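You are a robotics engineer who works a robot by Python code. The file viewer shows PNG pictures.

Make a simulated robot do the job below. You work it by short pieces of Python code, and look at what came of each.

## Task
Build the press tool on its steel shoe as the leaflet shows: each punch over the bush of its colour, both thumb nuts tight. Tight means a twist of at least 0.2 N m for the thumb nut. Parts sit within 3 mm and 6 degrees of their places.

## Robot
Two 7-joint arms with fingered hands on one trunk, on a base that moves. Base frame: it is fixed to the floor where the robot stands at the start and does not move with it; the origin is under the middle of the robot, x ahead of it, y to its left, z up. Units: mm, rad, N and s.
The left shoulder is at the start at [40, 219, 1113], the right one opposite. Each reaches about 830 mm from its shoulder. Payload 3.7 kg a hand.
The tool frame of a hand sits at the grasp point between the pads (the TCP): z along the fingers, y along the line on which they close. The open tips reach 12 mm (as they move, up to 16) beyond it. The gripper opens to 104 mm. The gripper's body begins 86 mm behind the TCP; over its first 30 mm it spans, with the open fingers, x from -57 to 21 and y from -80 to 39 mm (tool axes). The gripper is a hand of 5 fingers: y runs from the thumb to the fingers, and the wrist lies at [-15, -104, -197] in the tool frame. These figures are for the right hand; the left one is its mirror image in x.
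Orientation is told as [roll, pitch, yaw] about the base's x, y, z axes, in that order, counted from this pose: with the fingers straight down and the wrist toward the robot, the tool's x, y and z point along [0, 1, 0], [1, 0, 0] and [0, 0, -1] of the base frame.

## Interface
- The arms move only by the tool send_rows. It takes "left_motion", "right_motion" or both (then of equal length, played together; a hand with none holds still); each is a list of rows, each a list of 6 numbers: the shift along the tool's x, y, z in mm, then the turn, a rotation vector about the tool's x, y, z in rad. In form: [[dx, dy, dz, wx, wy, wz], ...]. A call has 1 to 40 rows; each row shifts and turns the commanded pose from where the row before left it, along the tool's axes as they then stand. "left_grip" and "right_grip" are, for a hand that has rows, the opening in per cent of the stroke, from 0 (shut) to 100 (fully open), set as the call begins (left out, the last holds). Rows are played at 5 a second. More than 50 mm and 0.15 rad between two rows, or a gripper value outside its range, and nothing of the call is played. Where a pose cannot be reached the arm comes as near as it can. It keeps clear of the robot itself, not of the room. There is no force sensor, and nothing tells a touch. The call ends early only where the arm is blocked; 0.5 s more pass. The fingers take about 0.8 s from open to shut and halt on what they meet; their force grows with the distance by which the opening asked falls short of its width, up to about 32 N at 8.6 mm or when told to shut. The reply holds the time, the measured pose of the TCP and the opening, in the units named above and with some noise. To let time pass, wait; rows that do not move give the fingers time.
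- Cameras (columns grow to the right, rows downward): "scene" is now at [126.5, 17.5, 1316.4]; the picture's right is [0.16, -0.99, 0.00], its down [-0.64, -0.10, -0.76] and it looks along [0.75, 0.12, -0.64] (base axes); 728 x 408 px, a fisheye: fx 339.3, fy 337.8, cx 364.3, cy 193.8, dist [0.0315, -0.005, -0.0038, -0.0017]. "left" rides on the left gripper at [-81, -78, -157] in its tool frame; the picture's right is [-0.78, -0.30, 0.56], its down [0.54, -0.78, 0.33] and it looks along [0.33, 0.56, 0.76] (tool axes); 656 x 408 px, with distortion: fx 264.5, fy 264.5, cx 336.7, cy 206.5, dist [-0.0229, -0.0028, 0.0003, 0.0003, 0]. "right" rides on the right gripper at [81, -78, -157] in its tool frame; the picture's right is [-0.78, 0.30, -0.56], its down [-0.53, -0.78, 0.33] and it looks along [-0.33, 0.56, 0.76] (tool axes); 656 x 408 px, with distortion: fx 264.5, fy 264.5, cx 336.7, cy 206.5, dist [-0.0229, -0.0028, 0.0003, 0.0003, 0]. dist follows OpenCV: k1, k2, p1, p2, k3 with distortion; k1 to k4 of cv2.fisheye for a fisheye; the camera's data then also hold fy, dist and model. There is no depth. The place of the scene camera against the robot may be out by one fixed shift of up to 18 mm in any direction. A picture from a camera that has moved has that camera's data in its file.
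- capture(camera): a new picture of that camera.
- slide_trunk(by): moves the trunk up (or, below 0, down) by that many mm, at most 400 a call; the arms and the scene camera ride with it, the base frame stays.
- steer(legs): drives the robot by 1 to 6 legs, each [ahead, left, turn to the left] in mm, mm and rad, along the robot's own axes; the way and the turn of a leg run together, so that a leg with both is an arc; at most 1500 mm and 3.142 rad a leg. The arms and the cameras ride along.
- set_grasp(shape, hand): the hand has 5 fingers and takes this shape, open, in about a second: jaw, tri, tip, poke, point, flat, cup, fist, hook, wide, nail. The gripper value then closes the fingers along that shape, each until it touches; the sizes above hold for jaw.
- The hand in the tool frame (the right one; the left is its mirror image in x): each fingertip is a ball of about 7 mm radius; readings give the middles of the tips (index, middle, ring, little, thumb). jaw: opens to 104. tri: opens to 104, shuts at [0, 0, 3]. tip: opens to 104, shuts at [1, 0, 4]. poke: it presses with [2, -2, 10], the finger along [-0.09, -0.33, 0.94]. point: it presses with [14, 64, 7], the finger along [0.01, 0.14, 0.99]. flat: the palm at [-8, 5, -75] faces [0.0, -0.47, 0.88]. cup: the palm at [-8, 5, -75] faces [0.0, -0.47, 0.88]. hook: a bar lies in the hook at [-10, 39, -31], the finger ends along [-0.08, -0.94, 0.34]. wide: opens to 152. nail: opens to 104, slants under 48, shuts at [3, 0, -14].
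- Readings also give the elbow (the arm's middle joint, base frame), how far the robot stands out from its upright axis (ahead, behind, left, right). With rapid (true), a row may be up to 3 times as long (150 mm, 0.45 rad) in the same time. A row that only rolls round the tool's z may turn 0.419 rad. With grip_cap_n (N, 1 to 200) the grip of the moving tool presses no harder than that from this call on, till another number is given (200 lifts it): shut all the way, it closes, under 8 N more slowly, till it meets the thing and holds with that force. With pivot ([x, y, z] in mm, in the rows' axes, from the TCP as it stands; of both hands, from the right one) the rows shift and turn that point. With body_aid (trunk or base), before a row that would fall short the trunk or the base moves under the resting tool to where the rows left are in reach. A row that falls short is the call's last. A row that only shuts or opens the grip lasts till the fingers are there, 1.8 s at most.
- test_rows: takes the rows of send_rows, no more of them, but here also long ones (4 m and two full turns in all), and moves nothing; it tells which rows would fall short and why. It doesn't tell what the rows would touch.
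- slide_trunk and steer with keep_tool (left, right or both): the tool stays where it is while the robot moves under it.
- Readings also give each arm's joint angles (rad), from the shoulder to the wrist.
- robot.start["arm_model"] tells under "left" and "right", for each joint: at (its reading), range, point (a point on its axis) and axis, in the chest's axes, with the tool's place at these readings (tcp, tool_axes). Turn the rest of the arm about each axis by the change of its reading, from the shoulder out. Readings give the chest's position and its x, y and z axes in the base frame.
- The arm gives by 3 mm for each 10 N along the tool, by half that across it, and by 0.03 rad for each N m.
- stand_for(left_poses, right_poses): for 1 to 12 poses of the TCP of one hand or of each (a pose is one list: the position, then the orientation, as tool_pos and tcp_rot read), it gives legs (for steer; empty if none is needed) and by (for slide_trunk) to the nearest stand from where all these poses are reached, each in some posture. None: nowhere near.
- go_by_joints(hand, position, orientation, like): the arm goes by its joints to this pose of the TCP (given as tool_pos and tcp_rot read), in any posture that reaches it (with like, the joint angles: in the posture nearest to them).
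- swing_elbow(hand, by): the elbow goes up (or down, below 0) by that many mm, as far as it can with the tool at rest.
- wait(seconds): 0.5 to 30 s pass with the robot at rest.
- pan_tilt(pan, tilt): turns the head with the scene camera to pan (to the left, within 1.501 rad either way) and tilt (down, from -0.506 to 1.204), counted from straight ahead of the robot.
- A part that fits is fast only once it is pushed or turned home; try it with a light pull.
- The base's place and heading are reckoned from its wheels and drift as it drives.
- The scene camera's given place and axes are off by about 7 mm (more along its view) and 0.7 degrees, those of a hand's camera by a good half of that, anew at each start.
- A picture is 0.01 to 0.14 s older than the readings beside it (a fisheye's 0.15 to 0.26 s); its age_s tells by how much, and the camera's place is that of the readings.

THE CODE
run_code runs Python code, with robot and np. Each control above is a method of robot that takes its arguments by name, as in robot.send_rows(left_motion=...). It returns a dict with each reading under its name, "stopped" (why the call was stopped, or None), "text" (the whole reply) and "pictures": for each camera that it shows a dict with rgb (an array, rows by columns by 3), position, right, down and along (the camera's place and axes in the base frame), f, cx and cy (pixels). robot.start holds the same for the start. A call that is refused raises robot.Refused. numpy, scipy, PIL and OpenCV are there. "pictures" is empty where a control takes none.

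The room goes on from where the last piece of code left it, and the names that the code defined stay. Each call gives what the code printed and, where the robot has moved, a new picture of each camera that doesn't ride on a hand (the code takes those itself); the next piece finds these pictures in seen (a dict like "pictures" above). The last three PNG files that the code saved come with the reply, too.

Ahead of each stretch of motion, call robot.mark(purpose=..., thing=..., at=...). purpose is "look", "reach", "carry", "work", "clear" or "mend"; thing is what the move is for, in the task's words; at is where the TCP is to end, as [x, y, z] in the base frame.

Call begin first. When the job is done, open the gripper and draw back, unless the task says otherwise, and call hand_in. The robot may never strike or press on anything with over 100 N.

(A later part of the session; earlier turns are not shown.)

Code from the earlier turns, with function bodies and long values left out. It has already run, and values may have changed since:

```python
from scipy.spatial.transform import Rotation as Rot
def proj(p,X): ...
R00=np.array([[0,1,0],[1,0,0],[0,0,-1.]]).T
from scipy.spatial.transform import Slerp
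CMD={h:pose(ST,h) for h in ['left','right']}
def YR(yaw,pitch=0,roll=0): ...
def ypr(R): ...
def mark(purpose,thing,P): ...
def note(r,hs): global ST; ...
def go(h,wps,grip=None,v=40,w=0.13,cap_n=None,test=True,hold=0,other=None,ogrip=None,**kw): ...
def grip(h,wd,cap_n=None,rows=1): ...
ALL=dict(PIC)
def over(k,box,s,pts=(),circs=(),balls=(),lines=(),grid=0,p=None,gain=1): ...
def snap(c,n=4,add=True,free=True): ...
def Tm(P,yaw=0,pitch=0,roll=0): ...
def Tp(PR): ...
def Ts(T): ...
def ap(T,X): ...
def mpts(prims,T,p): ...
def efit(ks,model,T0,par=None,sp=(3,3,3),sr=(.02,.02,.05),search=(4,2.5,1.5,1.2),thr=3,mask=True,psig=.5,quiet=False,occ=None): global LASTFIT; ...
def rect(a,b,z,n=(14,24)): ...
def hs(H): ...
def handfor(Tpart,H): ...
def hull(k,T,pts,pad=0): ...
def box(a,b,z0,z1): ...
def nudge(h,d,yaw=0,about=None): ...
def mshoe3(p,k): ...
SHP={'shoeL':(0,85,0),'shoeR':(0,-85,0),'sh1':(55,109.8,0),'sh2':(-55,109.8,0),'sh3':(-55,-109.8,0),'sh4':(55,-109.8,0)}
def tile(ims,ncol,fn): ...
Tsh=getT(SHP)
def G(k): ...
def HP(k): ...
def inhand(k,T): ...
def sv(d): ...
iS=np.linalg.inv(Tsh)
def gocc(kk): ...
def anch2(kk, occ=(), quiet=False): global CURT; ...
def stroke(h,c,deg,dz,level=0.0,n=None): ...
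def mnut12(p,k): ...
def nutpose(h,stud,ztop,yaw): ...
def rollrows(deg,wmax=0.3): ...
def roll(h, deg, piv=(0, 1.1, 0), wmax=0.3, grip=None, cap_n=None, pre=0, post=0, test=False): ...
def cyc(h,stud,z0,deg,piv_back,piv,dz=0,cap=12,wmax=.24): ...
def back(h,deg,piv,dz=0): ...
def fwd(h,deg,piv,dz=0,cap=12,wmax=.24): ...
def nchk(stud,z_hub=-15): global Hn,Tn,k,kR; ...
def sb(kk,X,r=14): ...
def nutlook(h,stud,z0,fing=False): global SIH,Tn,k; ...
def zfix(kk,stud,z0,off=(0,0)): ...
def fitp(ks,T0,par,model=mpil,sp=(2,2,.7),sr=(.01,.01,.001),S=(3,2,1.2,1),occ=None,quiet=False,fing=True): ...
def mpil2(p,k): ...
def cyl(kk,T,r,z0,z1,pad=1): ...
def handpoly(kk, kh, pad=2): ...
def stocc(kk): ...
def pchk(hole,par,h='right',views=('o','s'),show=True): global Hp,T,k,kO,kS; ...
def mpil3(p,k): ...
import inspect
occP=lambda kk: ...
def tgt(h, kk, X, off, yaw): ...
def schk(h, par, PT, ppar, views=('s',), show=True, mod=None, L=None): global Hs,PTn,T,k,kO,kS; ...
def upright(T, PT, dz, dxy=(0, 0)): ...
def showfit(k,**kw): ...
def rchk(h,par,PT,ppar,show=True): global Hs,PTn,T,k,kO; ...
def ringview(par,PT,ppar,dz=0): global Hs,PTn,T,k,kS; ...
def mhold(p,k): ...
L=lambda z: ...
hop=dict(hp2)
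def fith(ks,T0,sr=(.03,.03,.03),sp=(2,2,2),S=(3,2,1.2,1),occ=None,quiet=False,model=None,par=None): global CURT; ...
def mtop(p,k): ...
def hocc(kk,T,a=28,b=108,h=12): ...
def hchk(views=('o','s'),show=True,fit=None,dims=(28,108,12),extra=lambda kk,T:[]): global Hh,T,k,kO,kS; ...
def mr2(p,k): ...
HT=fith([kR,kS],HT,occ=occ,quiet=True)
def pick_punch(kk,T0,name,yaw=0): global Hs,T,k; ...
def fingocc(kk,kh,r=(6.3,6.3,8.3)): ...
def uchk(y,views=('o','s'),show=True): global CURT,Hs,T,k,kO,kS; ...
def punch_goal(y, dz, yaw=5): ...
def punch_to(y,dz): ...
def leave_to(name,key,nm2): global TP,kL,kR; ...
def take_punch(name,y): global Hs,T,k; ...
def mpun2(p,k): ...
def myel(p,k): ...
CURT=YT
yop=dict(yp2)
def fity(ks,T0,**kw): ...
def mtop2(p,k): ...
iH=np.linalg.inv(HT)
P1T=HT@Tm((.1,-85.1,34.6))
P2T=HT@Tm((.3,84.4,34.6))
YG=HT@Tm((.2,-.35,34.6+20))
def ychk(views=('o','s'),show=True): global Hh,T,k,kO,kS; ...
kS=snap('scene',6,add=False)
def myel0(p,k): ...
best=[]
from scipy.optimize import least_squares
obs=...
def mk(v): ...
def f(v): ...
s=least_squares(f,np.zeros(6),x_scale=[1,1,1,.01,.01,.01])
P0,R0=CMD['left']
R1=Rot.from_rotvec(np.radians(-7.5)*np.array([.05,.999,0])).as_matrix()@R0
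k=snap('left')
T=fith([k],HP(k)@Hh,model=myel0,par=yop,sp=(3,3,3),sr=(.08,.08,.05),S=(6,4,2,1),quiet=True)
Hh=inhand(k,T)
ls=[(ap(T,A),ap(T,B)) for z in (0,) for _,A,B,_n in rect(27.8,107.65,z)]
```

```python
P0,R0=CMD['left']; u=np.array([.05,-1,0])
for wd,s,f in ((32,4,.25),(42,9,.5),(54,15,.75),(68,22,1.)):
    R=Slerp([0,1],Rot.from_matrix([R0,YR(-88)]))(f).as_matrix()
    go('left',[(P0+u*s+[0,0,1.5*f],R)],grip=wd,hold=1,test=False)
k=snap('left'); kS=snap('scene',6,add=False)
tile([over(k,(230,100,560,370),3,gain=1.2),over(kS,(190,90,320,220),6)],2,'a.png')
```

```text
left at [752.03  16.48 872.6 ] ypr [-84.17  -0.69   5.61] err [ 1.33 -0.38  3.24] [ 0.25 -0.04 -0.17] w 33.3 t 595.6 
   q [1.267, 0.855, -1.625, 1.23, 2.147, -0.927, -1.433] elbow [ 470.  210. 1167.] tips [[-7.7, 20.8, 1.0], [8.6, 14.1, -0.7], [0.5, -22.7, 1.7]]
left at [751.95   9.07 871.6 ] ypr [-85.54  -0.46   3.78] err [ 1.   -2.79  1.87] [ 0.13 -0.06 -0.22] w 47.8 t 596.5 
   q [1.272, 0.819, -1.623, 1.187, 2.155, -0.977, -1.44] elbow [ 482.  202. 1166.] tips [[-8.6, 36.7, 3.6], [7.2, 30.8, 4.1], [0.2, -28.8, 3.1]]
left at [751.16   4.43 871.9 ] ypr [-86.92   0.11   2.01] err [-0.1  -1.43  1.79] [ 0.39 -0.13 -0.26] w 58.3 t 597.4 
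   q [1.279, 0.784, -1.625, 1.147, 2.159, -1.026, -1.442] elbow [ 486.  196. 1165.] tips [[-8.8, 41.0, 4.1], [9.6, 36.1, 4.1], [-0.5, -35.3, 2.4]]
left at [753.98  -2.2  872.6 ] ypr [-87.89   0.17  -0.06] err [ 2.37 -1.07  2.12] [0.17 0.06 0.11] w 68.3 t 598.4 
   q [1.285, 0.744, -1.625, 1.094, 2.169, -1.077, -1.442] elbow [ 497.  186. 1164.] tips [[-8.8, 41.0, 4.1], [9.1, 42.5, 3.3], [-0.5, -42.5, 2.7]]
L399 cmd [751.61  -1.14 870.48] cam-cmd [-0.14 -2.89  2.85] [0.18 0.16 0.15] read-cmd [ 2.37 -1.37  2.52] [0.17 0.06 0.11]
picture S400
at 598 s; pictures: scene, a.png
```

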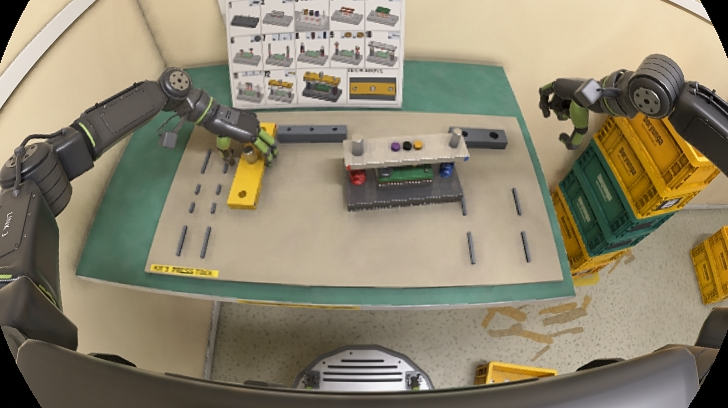

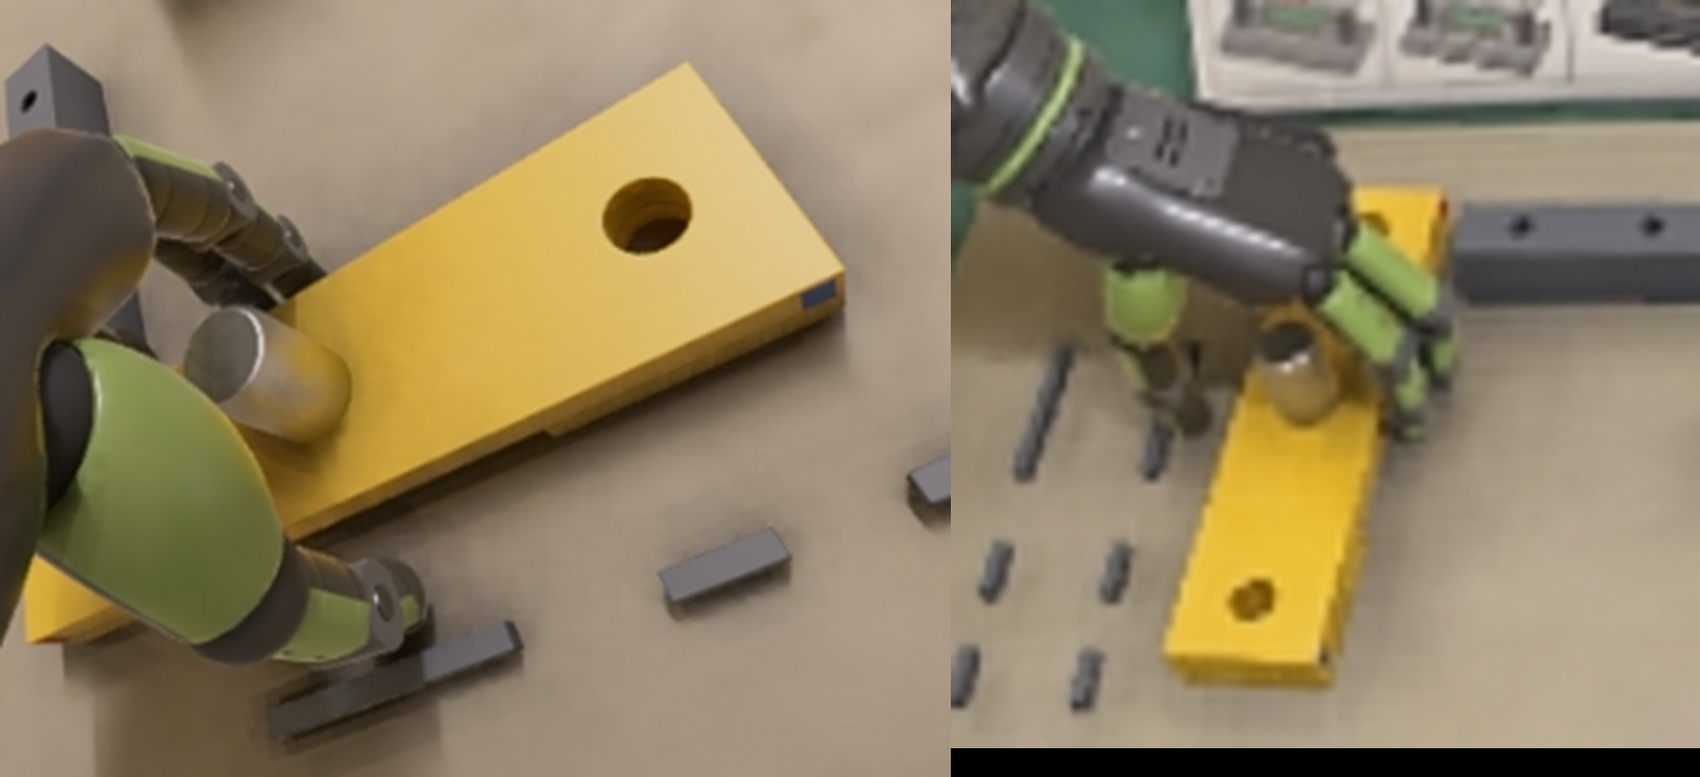

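```python
YT=fity([k],Tm((749,-7,879.3),-94.5),sp=(5,5,1),sr=(.003,.003,.05),S=(10,6,4,2,1.2,1),quiet=True); print(Ts(YT),hs(inhand(k,YT)))
a=showfit(k,size=800,gain=1.2,pad=30)
yw=Rot.from_matrix(YT[:3,:3]).as_euler('ZYX',degrees=True)[0]-6
Pg,Rg=tgt('left',k,YT[:3,3],(1.3,-.7,-13.),yw); print(Pg,yw)
tile([a],1,'a.png')
```

```text
[749.65  -9.   877.94] ypr [-92.73   0.1    0.14] [ 6.62 -2.88  6.  ] ypr [-4.8  0.   0.2]
[749.87  -6.69 889.47] -98.73493292120746
at 598 s; pictures: a.png
```

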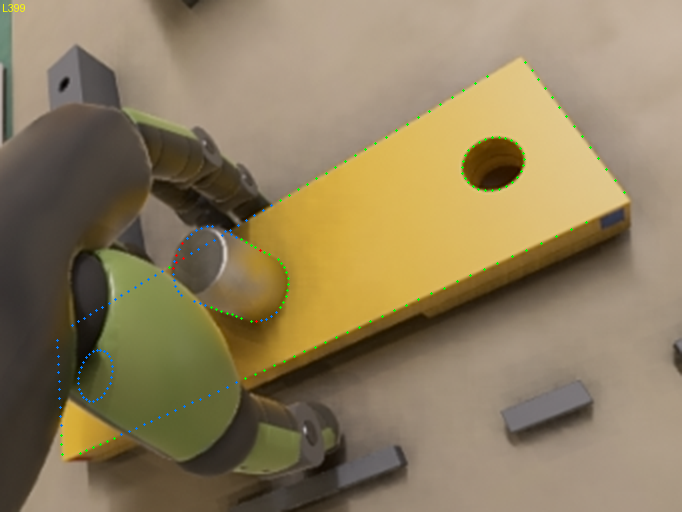

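```python
P0,R0=CMD['left']
mark('mend','yellow top plate',Pg)
go('left',[(P0+[0,-2.5,6],R0),(P0+[-1,-4.5,19],YR(-91)),(Pg,Rg)],v=8,w=.06,test=False)
grip('left',38)
k=snap('left'); T=fity([k],YT,sp=(3,3,1),sr=(.003,.003,.03),S=(5,3,1.5,1),quiet=True); Hh=inhand(k,T); print(Ts(T),hs(Hh))
tile([showfit(k,size=800,gain=1.2,pad=30)],1,'a.png')
```

```text
left at [749.96  -8.67 891.7 ] ypr [-98.78  -0.11  -0.23] err [ 0.1  -1.98  2.23] [-0.08  0.24 -0.04] w 68.0 t 600.1 
   q [1.309, 0.691, -1.593, 1.026, 2.169, -1.243, -1.58] elbow [ 508.  174. 1171.] tips [[-8.8, 41.0, 4.1], [9.5, 40.8, 4.0], [-0.5, -42.5, 2.7]]
left at [749.91  -8.54 891.7 ] ypr [-98.66  -0.06  -0.17] err [ 0.04 -1.85  2.23] [-0.03  0.18  0.07] w 37.2 t 601.4 
   q [1.309, 0.691, -1.593, 1.026, 2.169, -1.243, -1.578] elbow [ 508.  174. 1171.] tips [[-9.4, 26.7, 4.5], [8.6, 26.2, 3.5], [0.3, -27.2, 2.1]]
L401 cmd [749.87  -6.69 889.47] cam-cmd [-0.83 -3.74  2.34] [-0.14  0.26  0.22] read-cmd [ 0.04 -2.15  2.63] [-0.03  0.18  0.07]
[749.11  -8.86 878.4 ] ypr [-92.68   0.13   0.25] [  0.66  -0.44 -12.44] ypr [5.97 0.18 0.36]
at 601 s; pictures: scene, a.png
```

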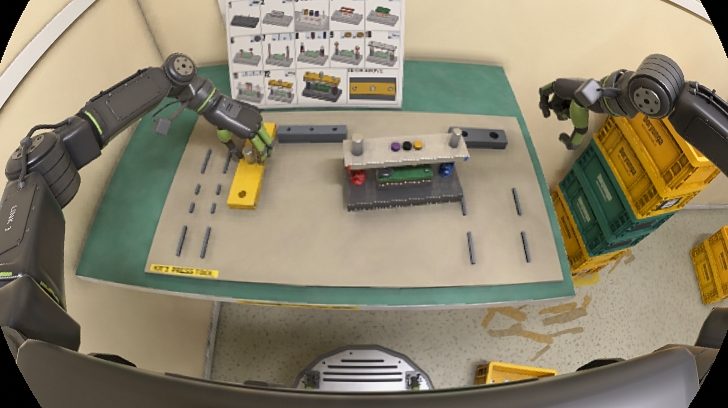

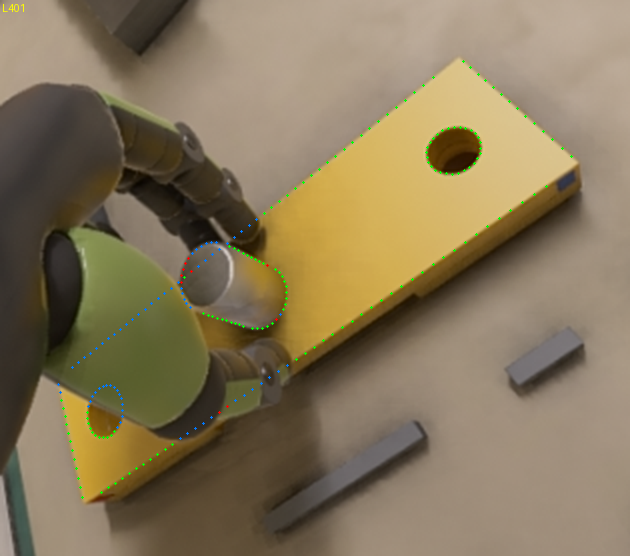

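```python
grip('left',0,cap_n=16)
k=snap('left'); T=fity([k],T,quiet=True,S=(5,3,1.5,1)); Hh=inhand(k,T); print(hs(Hh))
mark('carry','yellow top plate',(705,-314,1045))
go('left',[nudge('left',(0,2,22))],v=6,test=False)
k=snap('left'); T=fity([k],HP(k)@Hh,S=(8,5,3,1.5,1),sr=(.06,.06,.04),quiet=True); Hh=inhand(k,T); print(hs(Hh))
tile([showfit(k,size=800,gain=1.2,pad=40)],1,'a.png')
```

```text
left at [750.18  -8.65 891.6 ] ypr [-98.66  -0.06  -0.17] err [ 0.32 -1.96  2.13] [-0.03  0.18  0.07] w 17.7 t 602.9 
   q [1.309, 0.691, -1.593, 1.026, 2.169, -1.241, -1.578] elbow [ 508.  174. 1171.] tips [[-9.5, 14.5, 3.7], [8.8, 13.6, 3.9], [0.7, -17.4, 1.8]]
L402 cmd [749.87  -6.69 889.47] cam-cmd [-0.62 -3.84  2.26] [-0.15  0.25  0.21] read-cmd [ 0.32 -2.26  2.53] [-0.03  0.18  0.07]
[  0.56  -0.73 -12.38] ypr [6.01 0.06 0.42]
left at [749.67  -6.72 913.5 ] ypr [-98.66  -0.06  -0.17] err [-0.19 -2.03  2.03] [-0.03  0.18  0.07] w 15.8 t 604.2 
   q [1.356, 0.717, -1.609, 1.07, 2.182, -1.257, -1.546] elbow [ 506.  177. 1182.] tips [[-9.5, 14.5, 3.7], [9.6, 13.1, 3.4], [-0.1, -16.1, 2.5]]
L403 cmd [749.87  -4.69 911.47] cam-cmd [ 0.22 -3.2   3.58] [-0.06  0.29  0.2 ] read-cmd [-0.19 -2.33  2.43] [-0.03  0.18  0.07]
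[  0.4   -0.77 -13.48] ypr [6.61 1.08 1.76]
at 604 s; pictures: scene, a.png
```

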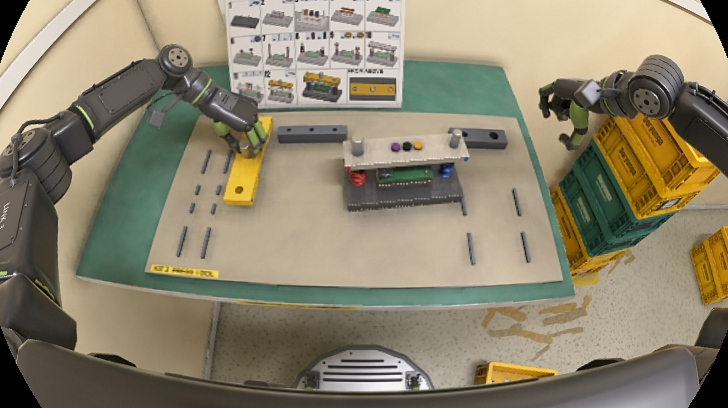

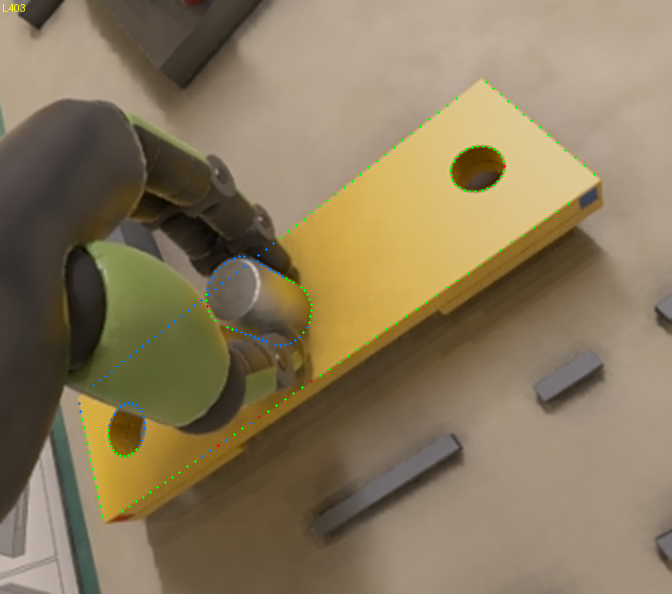

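```python
P0,R0=CMD['left']
go('left',[(P0+[0,0,18],YR(-95)),((742,-15,965),YR(-72)),((735,-35,1000),YR(-45))],v=11,w=.06)
k=snap('left'); T=fity([k],HP(k)@Hh,S=(10,6,3,1.5,1),sr=(.06,.06,.06),quiet=True); Hh=inhand(k,T); print(hs(Hh))
tile([showfit(k,size=800,gain=1.2,pad=40)],1,'a.png')
```

```text
left at [ 735.2  -35.6 1001.8] ypr [-45.32   0.     0.06] err [ 0.2 -0.6  1.8] [ 0.04 -0.04 -0.32] w 15.9 t 608.2 
   q [1.686, 0.983, -1.84, 1.77, 1.607, -0.742, -0.019] elbow [ 450.  239. 1256.] tips [[-9.5, 14.5, 3.7], [9.6, 13.1, 3.4], [1.1, -16.0, 2.5]]
L404 cmd [ 735.  -35. 1000.] cam-cmd [ 1.27 -2.18  2.91] [ 0.04 -0.06 -0.21] read-cmd [ 0.2 -0.9  2.2] [ 0.04 -0.04 -0.32]
[  0.1   -0.56 -13.22] ypr [4.76 1.36 1.16]
at 608 s; pictures: scene, a.png
```

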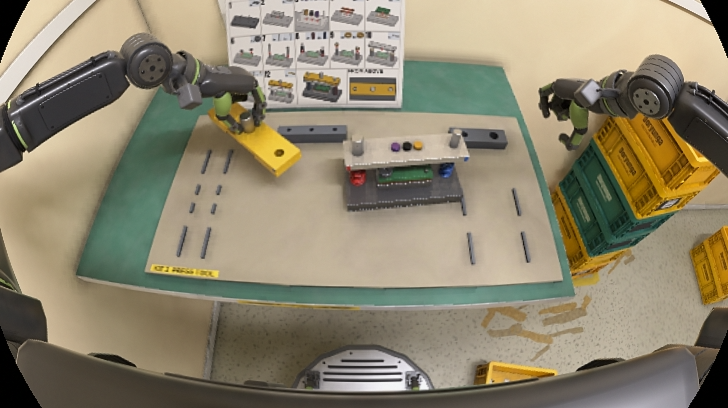

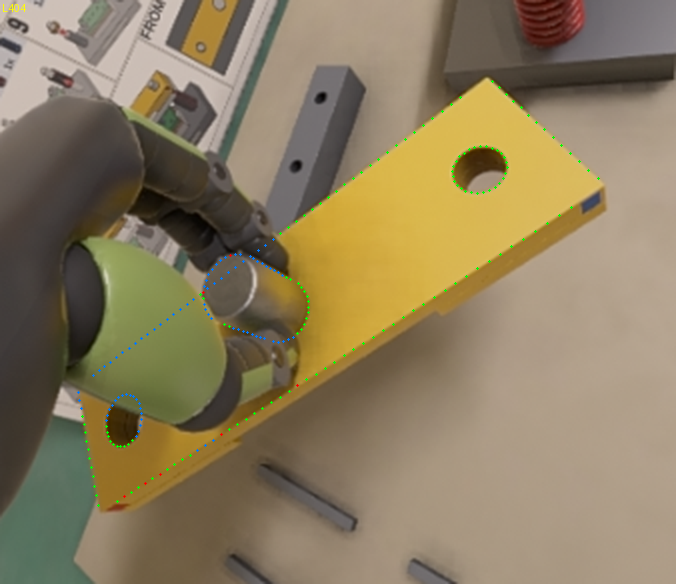

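```python
Pa,Ra=handfor(YG@Tm((0,0,10)),Hh); Pa=Pa+[.3,2.2,-2]; print(Pa,ypr(Ra))
mark('carry','yellow top plate',Pa)
go('left',[((728,-70,1048),YR(-28)),((716,-160,1060),YR(-10)),((707,-265,1054),Ra),(Pa,Ra)],v=14,w=.06)
ychk()
```

```text
[ 705.06 -311.76 1043.43] [ 1.07 -1.31 -0.75]
left at [ 705.51 -313.84 1044.  ] ypr [ 0.8  -1.43 -0.69] err [ 0.45 -2.08  0.57] [ 0.07 -0.12 -0.26] w 15.2 t 614.0 
   q [1.784, 0.084, -1.782, 1.689, 1.079, -1.4, 1.717] elbow [ 570.  -10. 1299.] tips [[-9.5, 14.5, 3.7], [8.2, 14.3, 5.6], [1.9, -16.1, 2.8]]
L405 cmd [ 705.06 -311.76 1043.43] cam-cmd [ 0.57 -2.22  2.11] [ 0.02 -0.1  -0.18] read-cmd [ 0.45 -2.38  0.97] [ 0.07 -0.12 -0.26]
own view    [ 4.43 -0.66 63.46] ypr [-0.56 -0.07  0.07] | in hand [ -0.04  -0.87 -13.73] ypr [4.56 1.17 1.18]
R406 cmd [ 700. -565. 1025.] cam-cmd [-1.65 -2.88  2.66] [-0.16  0.01 -0.28] read-cmd [-2.02 -2.52  2.  ] [-0.05  0.22 -0.14]
picture S407
all views   [ 4.53 -0.77 63.22] ypr [-0.47 -0.32  0.26]
hole bottom - pillar top [ 5.04 -0.08  9.02]
hole bottom - pillar top [ 3.85 -0.57  8.23]
at 614 s; pictures: scene, a.png
```

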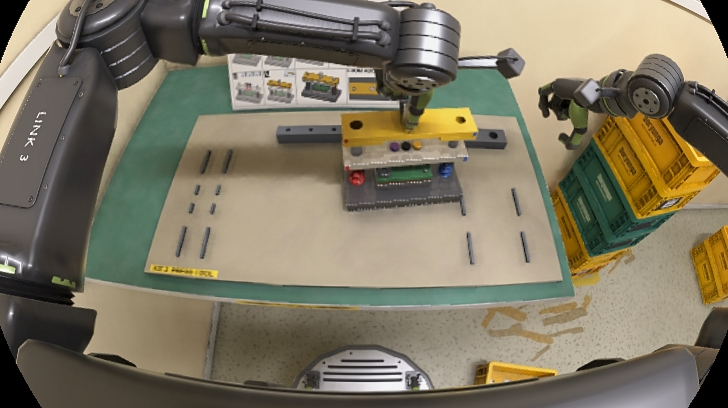

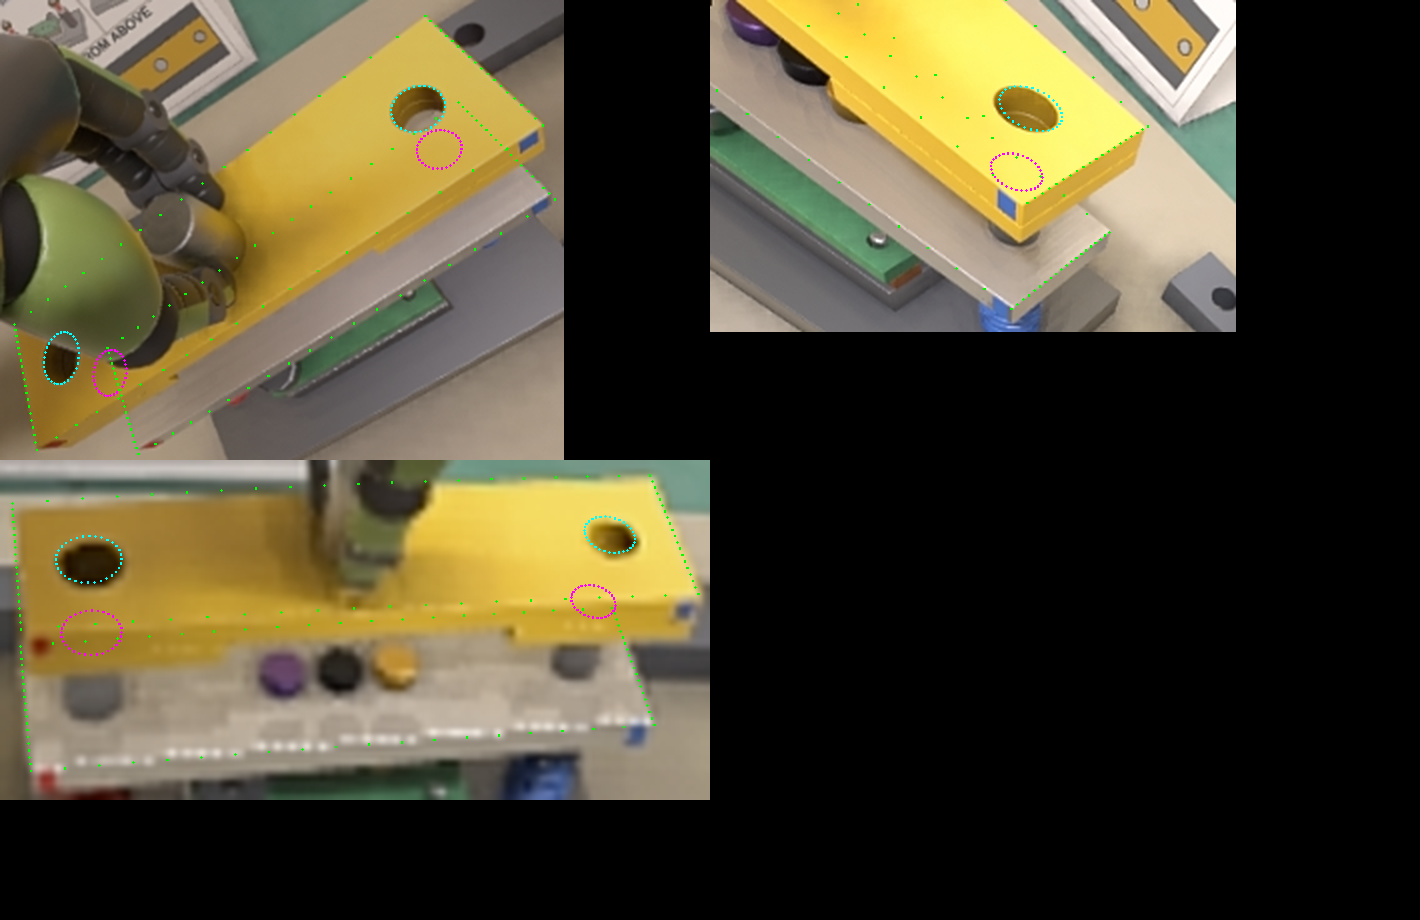

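```python
Hrel=iS@HT
def anch3(kk,occ):
    # anchor on the holder's edges together with the shoe's
    global CURT
    ho=hull(kk,HT,box(29,109,1,-15),1).astype(np.float32); gp=gocc(kk).astype(np.float32); CURT=HT; cp=ap(iH,G(kk)['position'])
    m=rect(hop['a'],hop['b'],0,n=(14,50))
    if abs(cp[0])>55: m+=[('l',(-27.8,-107,-12.6),(-27.8,107,-12.6),30)]
    for pr in mshoe3(shp if 'shp' in globals() else SHP,kk) if False else []: pass
    for A,B in (((-55,-110,0),(-55,110,0)),):
        pass
    Tn=fith([kk],HT,model=lambda p,k_:m,sp=(3,3,.8),sr=(.003,.003,.01),S=(5,3,1.5,1),occ={kk:occ},quiet=True)
    print('   anchor',kk,Ts(iH@Tn),int(LASTFIT[0][kk][0].sum()))
    ALL[kk]['corr']=HT@np.linalg.inv(Tn)@ALL[kk].get('corr',np.eye(4))
src=inspect.getsource(ychk).replace("anch2(kk,occ+[ho]+stocc(kk),quiet=True)","anch2(kk,occ+[ho]+stocc(kk),quiet=True); anch3(kk,occ)")
exec(src)
go('left',[nudge('left',sv((-3.4,.3,-6.4)),.45)],v=3,test=False)
ychk()
tile([over(k,sb(k,P1T[:3,3]+[0,0,10],30),10,gain=1.3),over(kS,sb(kS,P2T[:3,3]+[0,0,10],18),16,gain=1.3)],2,'b.png')
```

```text
left at [ 701.18 -313.6  1038.5 ] ypr [ 1.32 -1.26 -0.63] err [-0.47 -1.8   1.47] [ 0.12  0.05 -0.2 ] w 15.2 t 614.9 
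   q [1.775, 0.08, -1.787, 1.7, 1.068, -1.407, 1.74] elbow [ 570.  -11. 1295.] tips [[-9.5, 14.5, 3.7], [8.2, 14.3, 5.6], [1.9, -16.1, 2.8]]
L408 cmd [ 701.65 -311.8  1037.03] cam-cmd [-0.23 -3.21  2.27] [ 0.11 -0.12 -0.08] read-cmd [-0.47 -2.1   1.87] [ 0.12  0.05 -0.2 ]
   anchor L408 [ 2.2  -0.34  0.18] ypr [ 0.15  0.09 -0.01] 84
own view    [-1.32  0.54 57.45] ypr [-0.14  0.02  0.14] | in hand [ -0.08  -0.86 -13.72] ypr [4.58 1.29 1.14]
R409 cmd [ 700. -565. 1025.] cam-cmd [-1.71 -2.98  2.65] [-0.16  0.01 -0.29] read-cmd [-2.02 -2.52  2.  ] [-0.05  0.22 -0.14]
   anchor R409 [-0.04 -0.16  0.23] ypr [ 0.07  0.11 -0.01] 45
picture S410
   anchor S410 [0.03 0.43 0.37] ypr [ 0.11 -0.   -0.04] 94
all views   [-1.49  0.63 58.15] ypr [-0.35 -0.42 -0.23]
hole bottom - pillar top [-1.12  1.15  3.21]
hole bottom - pillar top [-1.97  0.65  3.89]
at 615 s; pictures: scene, a.png, b.png
```

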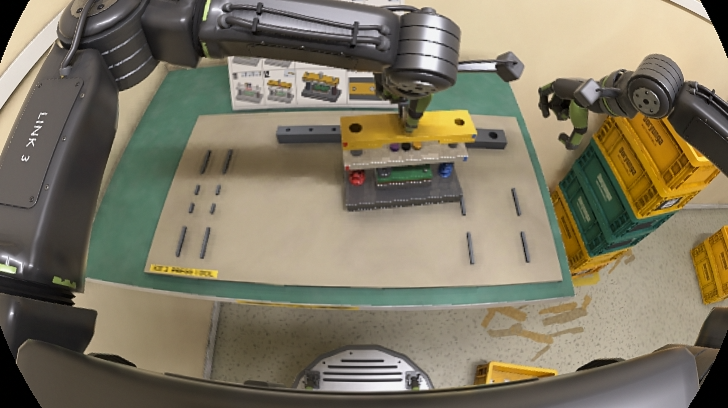

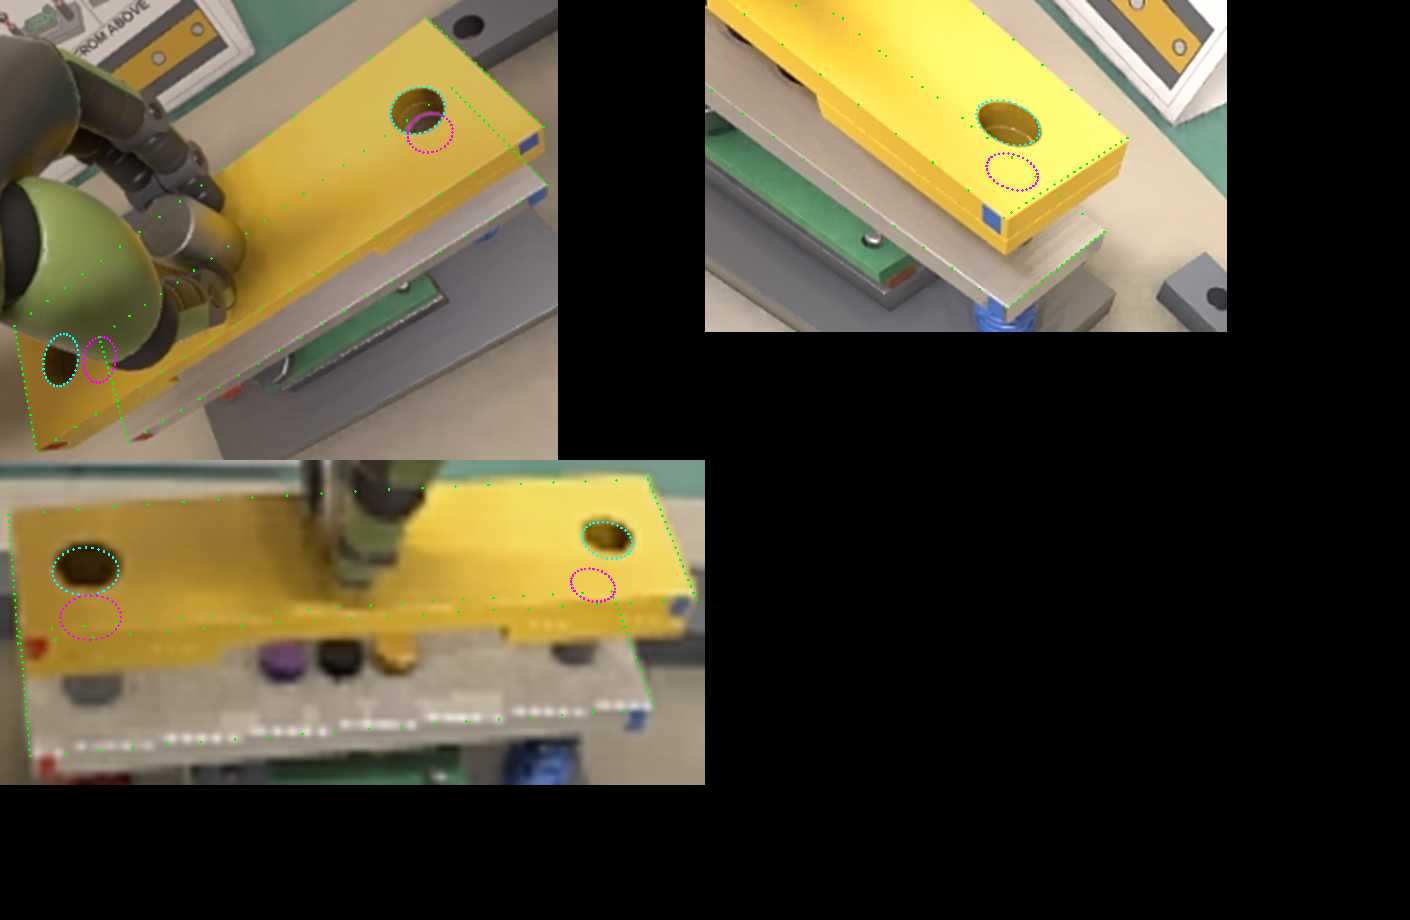

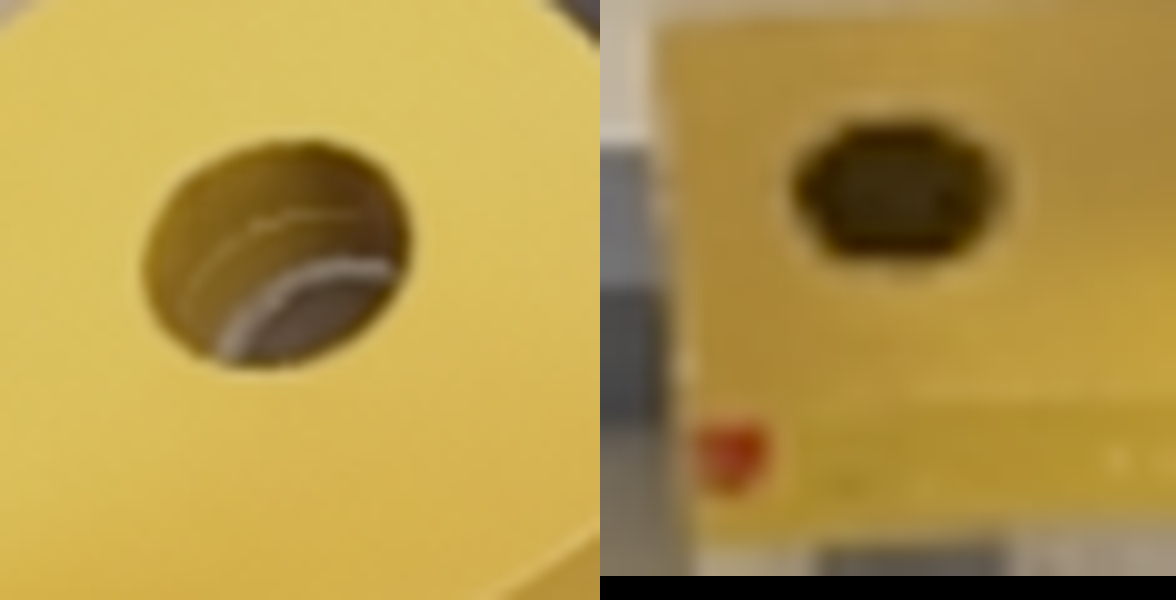

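```python
go('left',[nudge('left',sv((1.3,-.4,-1.5)),.15)],test=False)
ychk(show=False)
tile([over(k,sb(k,P1T[:3,3]+[0,0,10],30),10,gain=1.3),over(kS,sb(kS,P2T[:3,3]+[0,0,10],18),16,gain=1.3)],2,'b.png')
```

```text
left at [ 701.74 -313.83 1038.1 ] ypr [ 1.26 -1.26 -0.63] err [-1.24 -1.76  2.57] [ 0.12  0.05 -0.4 ] w 15.3 t 615.4 
   q [1.77, 0.077, -1.791, 1.691, 1.065, -1.403, 1.738] elbow [ 570.   -9. 1294.] tips [[-9.5, 14.5, 3.7], [8.3, 12.7, 5.7], [0.1, -16.3, 3.6]]
L411 cmd [ 702.98 -312.07 1035.53] cam-cmd [-0.28 -4.08 -0.16] [ 0.12 -0.02 -0.22] read-cmd [-1.24 -2.06  2.97] [ 0.12  0.05 -0.4 ]
   anchor L411 [ 0.36 -0.82  0.05] ypr [-0.56  0.03  0.01] 85
own view    [-0.21 -1.   55.39] ypr [ 1.33 -0.3  -0.  ] | in hand [ -0.08  -1.06 -13.75] ypr [6.1  1.08 1.03]
R412 cmd [ 700. -565. 1025.] cam-cmd [-1.63 -3.01  2.54] [-0.16  0.02 -0.29] read-cmd [-2.06 -2.61  2.  ] [-0.05  0.22 -0.14]
   anchor R412 [ 0.05 -0.22  0.24] ypr [ 0.06  0.12 -0.01] 44
picture S413
   anchor S413 [-0.    0.14  0.38] ypr [ 0.16 -0.01 -0.05] 94
all views   [-0.15 -1.05 55.5 ] ypr [ 1.28 -0.21  0.06]
hole bottom - pillar top [-2.28 -0.45  0.99]
hole bottom - pillar top [ 1.73 -0.9   0.8 ]
at 616 s; pictures: scene, b.png
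```

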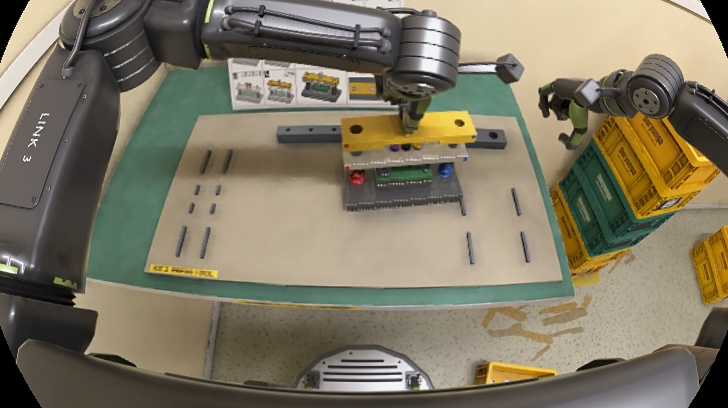

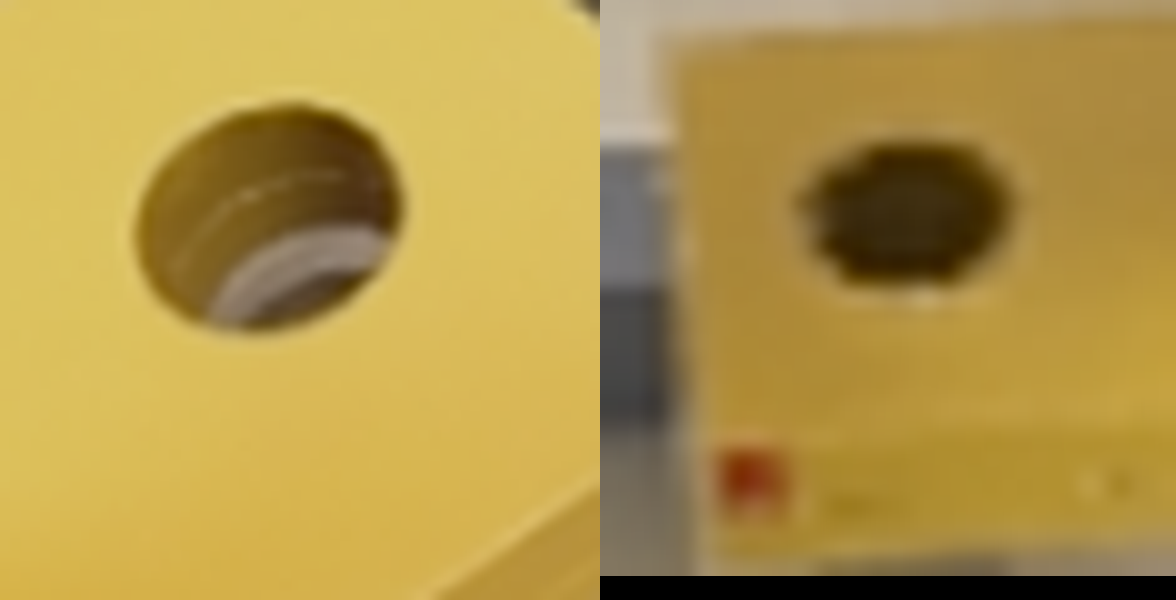

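```python
r=robot.wait(seconds=1); note(r,['left'])
ychk(show=False)
tile([over(k,sb(k,P1T[:3,3]+[0,0,10],30),10,gain=1.3),over(kS,sb(kS,P2T[:3,3]+[0,0,10],18),16,gain=1.3)],2,'b.png')
```

```text
left at [ 701.68 -313.7  1038.2 ] ypr [ 1.26 -1.26 -0.63] err [-1.3  -1.63  2.67] [ 0.12  0.05 -0.4 ] w 15.3 t 616.5 
   q [1.77, 0.077, -1.791, 1.691, 1.065, -1.403, 1.738] elbow [ 570.   -9. 1294.] tips [[-9.5, 14.5, 3.7], [8.3, 12.9, 4.4], [0.1, -16.3, 3.6]]
L414 cmd [ 702.98 -312.07 1035.53] cam-cmd [-0.39 -3.91 -0.04] [ 0.11 -0.04 -0.21] read-cmd [-1.3  -1.93  3.07] [ 0.12  0.05 -0.4 ]
   anchor L414 [ 0.36 -0.91  0.02] ypr [-0.53  0.04  0.01] 85
own view    [-0.26 -0.89 55.53] ypr [ 1.28 -0.38  0.09] | in hand [ -0.04  -1.08 -13.83] ypr [6.05 1.01 1.11]
R415 cmd [ 700. -565. 1025.] cam-cmd [-1.66 -2.88  2.66] [-0.16  0.01 -0.28] read-cmd [-2.12 -2.48  2.  ] [-0.05  0.22 -0.14]
   anchor R415 [-0.16 -0.71  0.19] ypr [ 0.08  0.1  -0.01] 44
picture S416
   anchor S416 [-0.41  0.14  0.3 ] ypr [ 0.24 -0.01 -0.05] 94
all views   [-0.31 -0.88 55.7 ] ypr [ 1.23 -0.3   0.04]
hole bottom - pillar top [-2.33 -0.28  1.16]
hole bottom - pillar top [ 1.52 -0.74  1.04]
at 617 s; pictures: scene, b.png
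```

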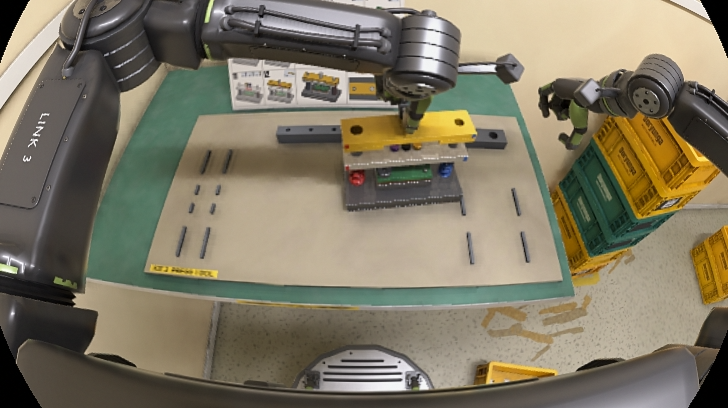

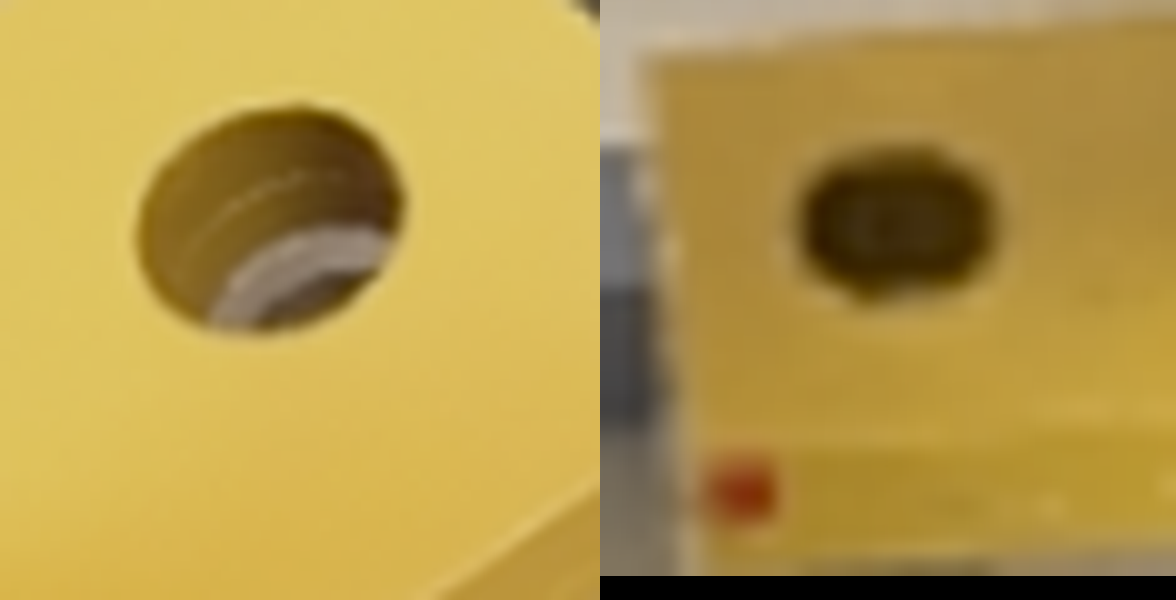

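```python
go('left',[nudge('left',sv((.6,.5,0)),-1.25)],w=.006,test=False)
ychk(show=False)
tile([over(k,sb(k,P1T[:3,3]+[0,0,10],30),10,gain=1.3),over(kS,sb(kS,P2T[:3,3]+[0,0,10],18),16,gain=1.3)],2,'b.png')
```

```text
left at [ 702.66 -314.2  1036.  ] ypr [ 0.29 -1.09 -0.86] err [-0.86 -2.69  0.47] [-0.11  0.22 -0.13] w 15.3 t 617.9 
   q [1.766, 0.089, -1.789, 1.698, 1.061, -1.388, 1.723] elbow [ 567.   -6. 1293.] tips [[-9.5, 14.5, 3.7], [8.3, 12.9, 4.4], [0.5, -17.3, 3.0]]
L417 cmd [ 703.53 -311.51 1035.53] cam-cmd [ 0.83 -3.14  1.62] [-0.18  0.19 -0.02] read-cmd [-0.86 -2.99  0.87] [-0.11  0.22 -0.13]
   anchor L417 [ 2.08 -0.59  0.4 ] ypr [0.13 0.09 0.  ] 85
own view    [ 0.29 -0.39 54.56] ypr [ 0.53 -0.04  0.02] | in hand [ -0.1   -1.06 -13.76] ypr [6.33 1.01 1.23]
R418 cmd [ 700. -565. 1025.] cam-cmd [-1.65 -2.88  2.66] [-0.16  0.01 -0.28] read-cmd [-2.02 -2.52  2.  ] [-0.05  0.22 -0.14]
   anchor R418 [-0.06 -0.47  0.2 ] ypr [ 0.02  0.09 -0.01] 45
picture S419
   anchor S419 [-0.02  0.45  0.21] ypr [ 0.17 -0.01 -0.03] 93
all views   [ 0.19 -0.3  54.91] ypr [ 0.42 -0.3  -0.2 ]
hole bottom - pillar top [-0.62  0.23  0.02]
hole bottom - pillar top [ 0.82 -0.26  0.61]
at 618 s; pictures: scene, b.png
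```

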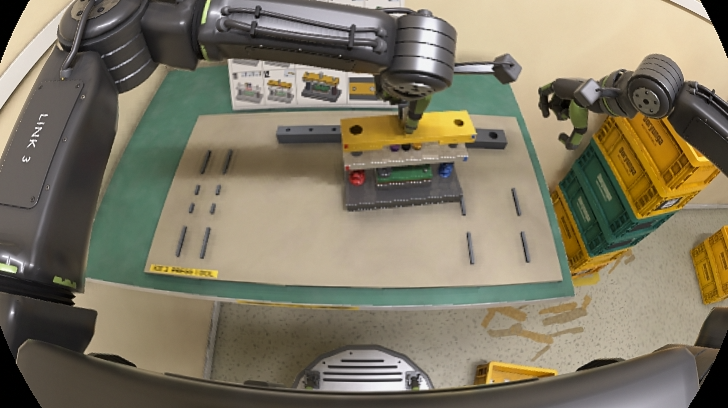

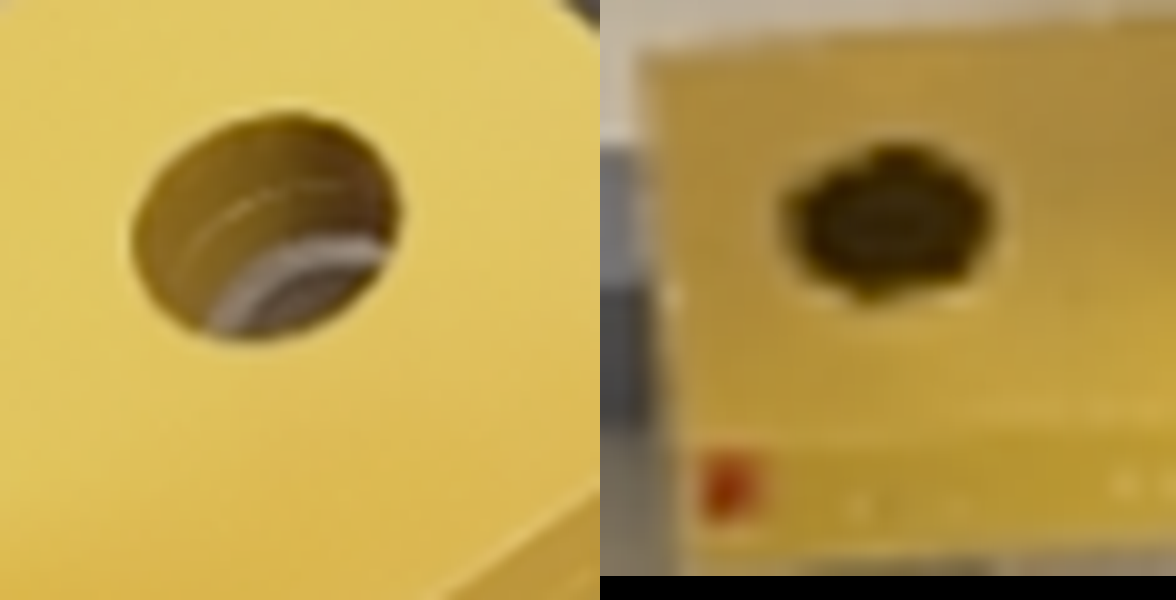

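```python
go('left',[nudge('left',sv((.3,0,-.6)),-.4),nudge('left',sv((.3,0,-6)),-.4)],v=1.5,w=.006,test=False)
ychk(show=False)
tile([over(k,sb(k,P1T[:3,3]+[0,0,10],30),10,gain=1.3),over(kS,sb(kS,P2T[:3,3]+[0,0,10],18),16,gain=1.3)],2,'b.png')
```

```text
left at [ 702.28 -313.29 1029.9 ] ypr [-0.17 -0.97 -0.8 ] err [-1.55 -1.81  0.37] [-0.05  0.34 -0.19] w 15.6 t 619.6 
   q [1.766, 0.087, -1.806, 1.698, 1.058, -1.368, 1.724] elbow [ 567.   -6. 1293.] tips [[-9.5, 14.5, 3.7], [8.3, 12.9, 4.4], [0.6, -16.7, 1.9]]
L420 cmd [ 703.82 -311.48 1029.53] cam-cmd [-0.31 -5.44  2.04] [-0.1   0.27 -0.19] read-cmd [-1.55 -2.11  0.77] [-0.05  0.34 -0.19]
   anchor L420 [ 0.29 -1.13  0.28] ypr [-0.64  0.03  0.03] 81
own view    [ 0.11  0.08 49.59] ypr [-0.68  0.37  0.11] | in hand [ -0.11  -0.93 -13.61] ypr [5.6  1.62 1.21]
R421 cmd [ 700. -565. 1025.] cam-cmd [-1.7  -2.97  2.55] [-0.16  0.01 -0.28] read-cmd [-2.12 -2.48  2.  ] [-0.05  0.22 -0.14]
   anchor R421 [-0.02 -0.49  0.22] ypr [ 0.04  0.11 -0.01] 44
picture S422
   anchor S422 [-0.49  0.36  0.41] ypr [ 0.11  0.   -0.04] 89
all views   [-0.02  0.18 49.92] ypr [-0.76  0.69 -0.11]
hole bottom - pillar top [ 0.57  0.74 -4.83]
hole bottom - pillar top [-1.49  0.26 -4.52]
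at 620 s; pictures: scene, b.png
```

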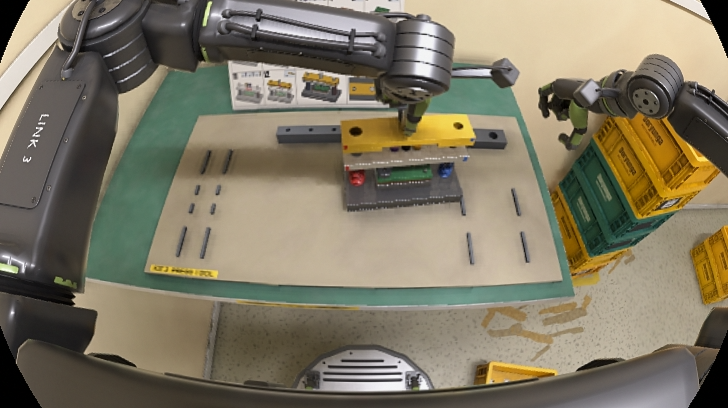

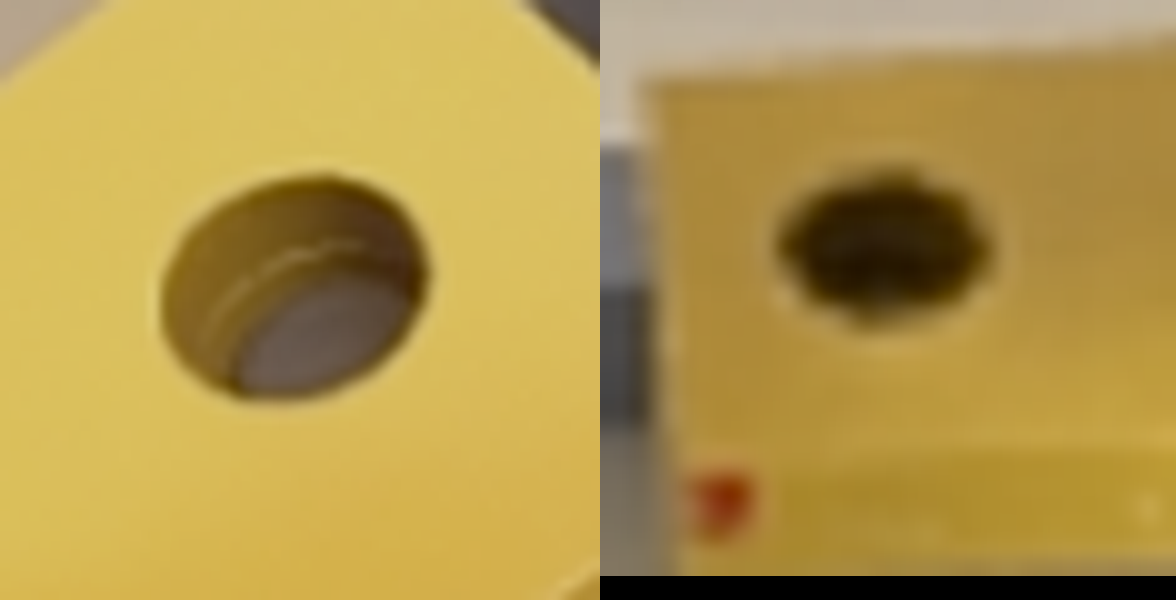

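```python
P0,R0=CMD['left']; R1=Rot.from_rotvec(np.radians(-.4)*Tsh[:3,1]).as_matrix()@Rot.from_euler('z',.35,degrees=True).as_matrix()@R0
go('left',[(P0+sv((0,-.2,-16)),R1)],v=3,test=False)
ychk(show=False)
tile([over(k,sb(k,P1T[:3,3]+[0,0,0],30),10,gain=1.3),over(kS,sb(kS,P2T[:3,3]+[0,0,0],18),16,gain=1.3)],2,'b.png')
```

```text
left at [ 703.97 -313.65 1014.9 ] ypr [ 0.35 -1.26 -0.69] err [ 0.12 -1.97  1.37] [ 0.03  0.45 -0.02] w 15.5 t 621.4 
   q [1.737, 0.077, -1.829, 1.695, 1.019, -1.365, 1.751] elbow [ 573.  -11. 1284.] tips [[-9.5, 14.5, 3.7], [8.3, 12.9, 4.4], [0.6, -16.7, 1.9]]
L423 cmd [ 703.84 -311.68 1013.53] cam-cmd [-0.28 -2.41  1.81] [ 0.14  0.33 -0.06] read-cmd [ 0.12 -2.27  1.77] [ 0.03  0.45 -0.02]
   anchor L423 [ 0.49 -0.99  0.08] ypr [-0.69  0.06  0.01] 79
own view    [ 0.38  0.1  33.54] ypr [-0.36  0.13  0.07] | in hand [ -0.17  -0.93 -13.52] ypr [5.47 1.75 1.08]
R424 cmd [ 700. -565. 1025.] cam-cmd [-1.7  -2.98  2.66] [-0.16  0.01 -0.29] read-cmd [-2.02 -2.52  2.  ] [-0.05  0.22 -0.14]
   anchor R424 [ 0.82 -0.11  0.02] ypr [ 0.2  -0.   -0.01] 33
picture S425
   anchor S425 [ 1.64 -0.02  0.15] ypr [ 0.26  0.04 -0.02] 72
all views   [ 0.47  0.07 33.24] ypr [-0.37  0.08 -0.  ]
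hole bottom - pillar top [  0.7    0.66 -21.37]
hole bottom - pillar top [ -0.21   0.17 -21.36]
at 621 s; pictures: scene, b.png
```

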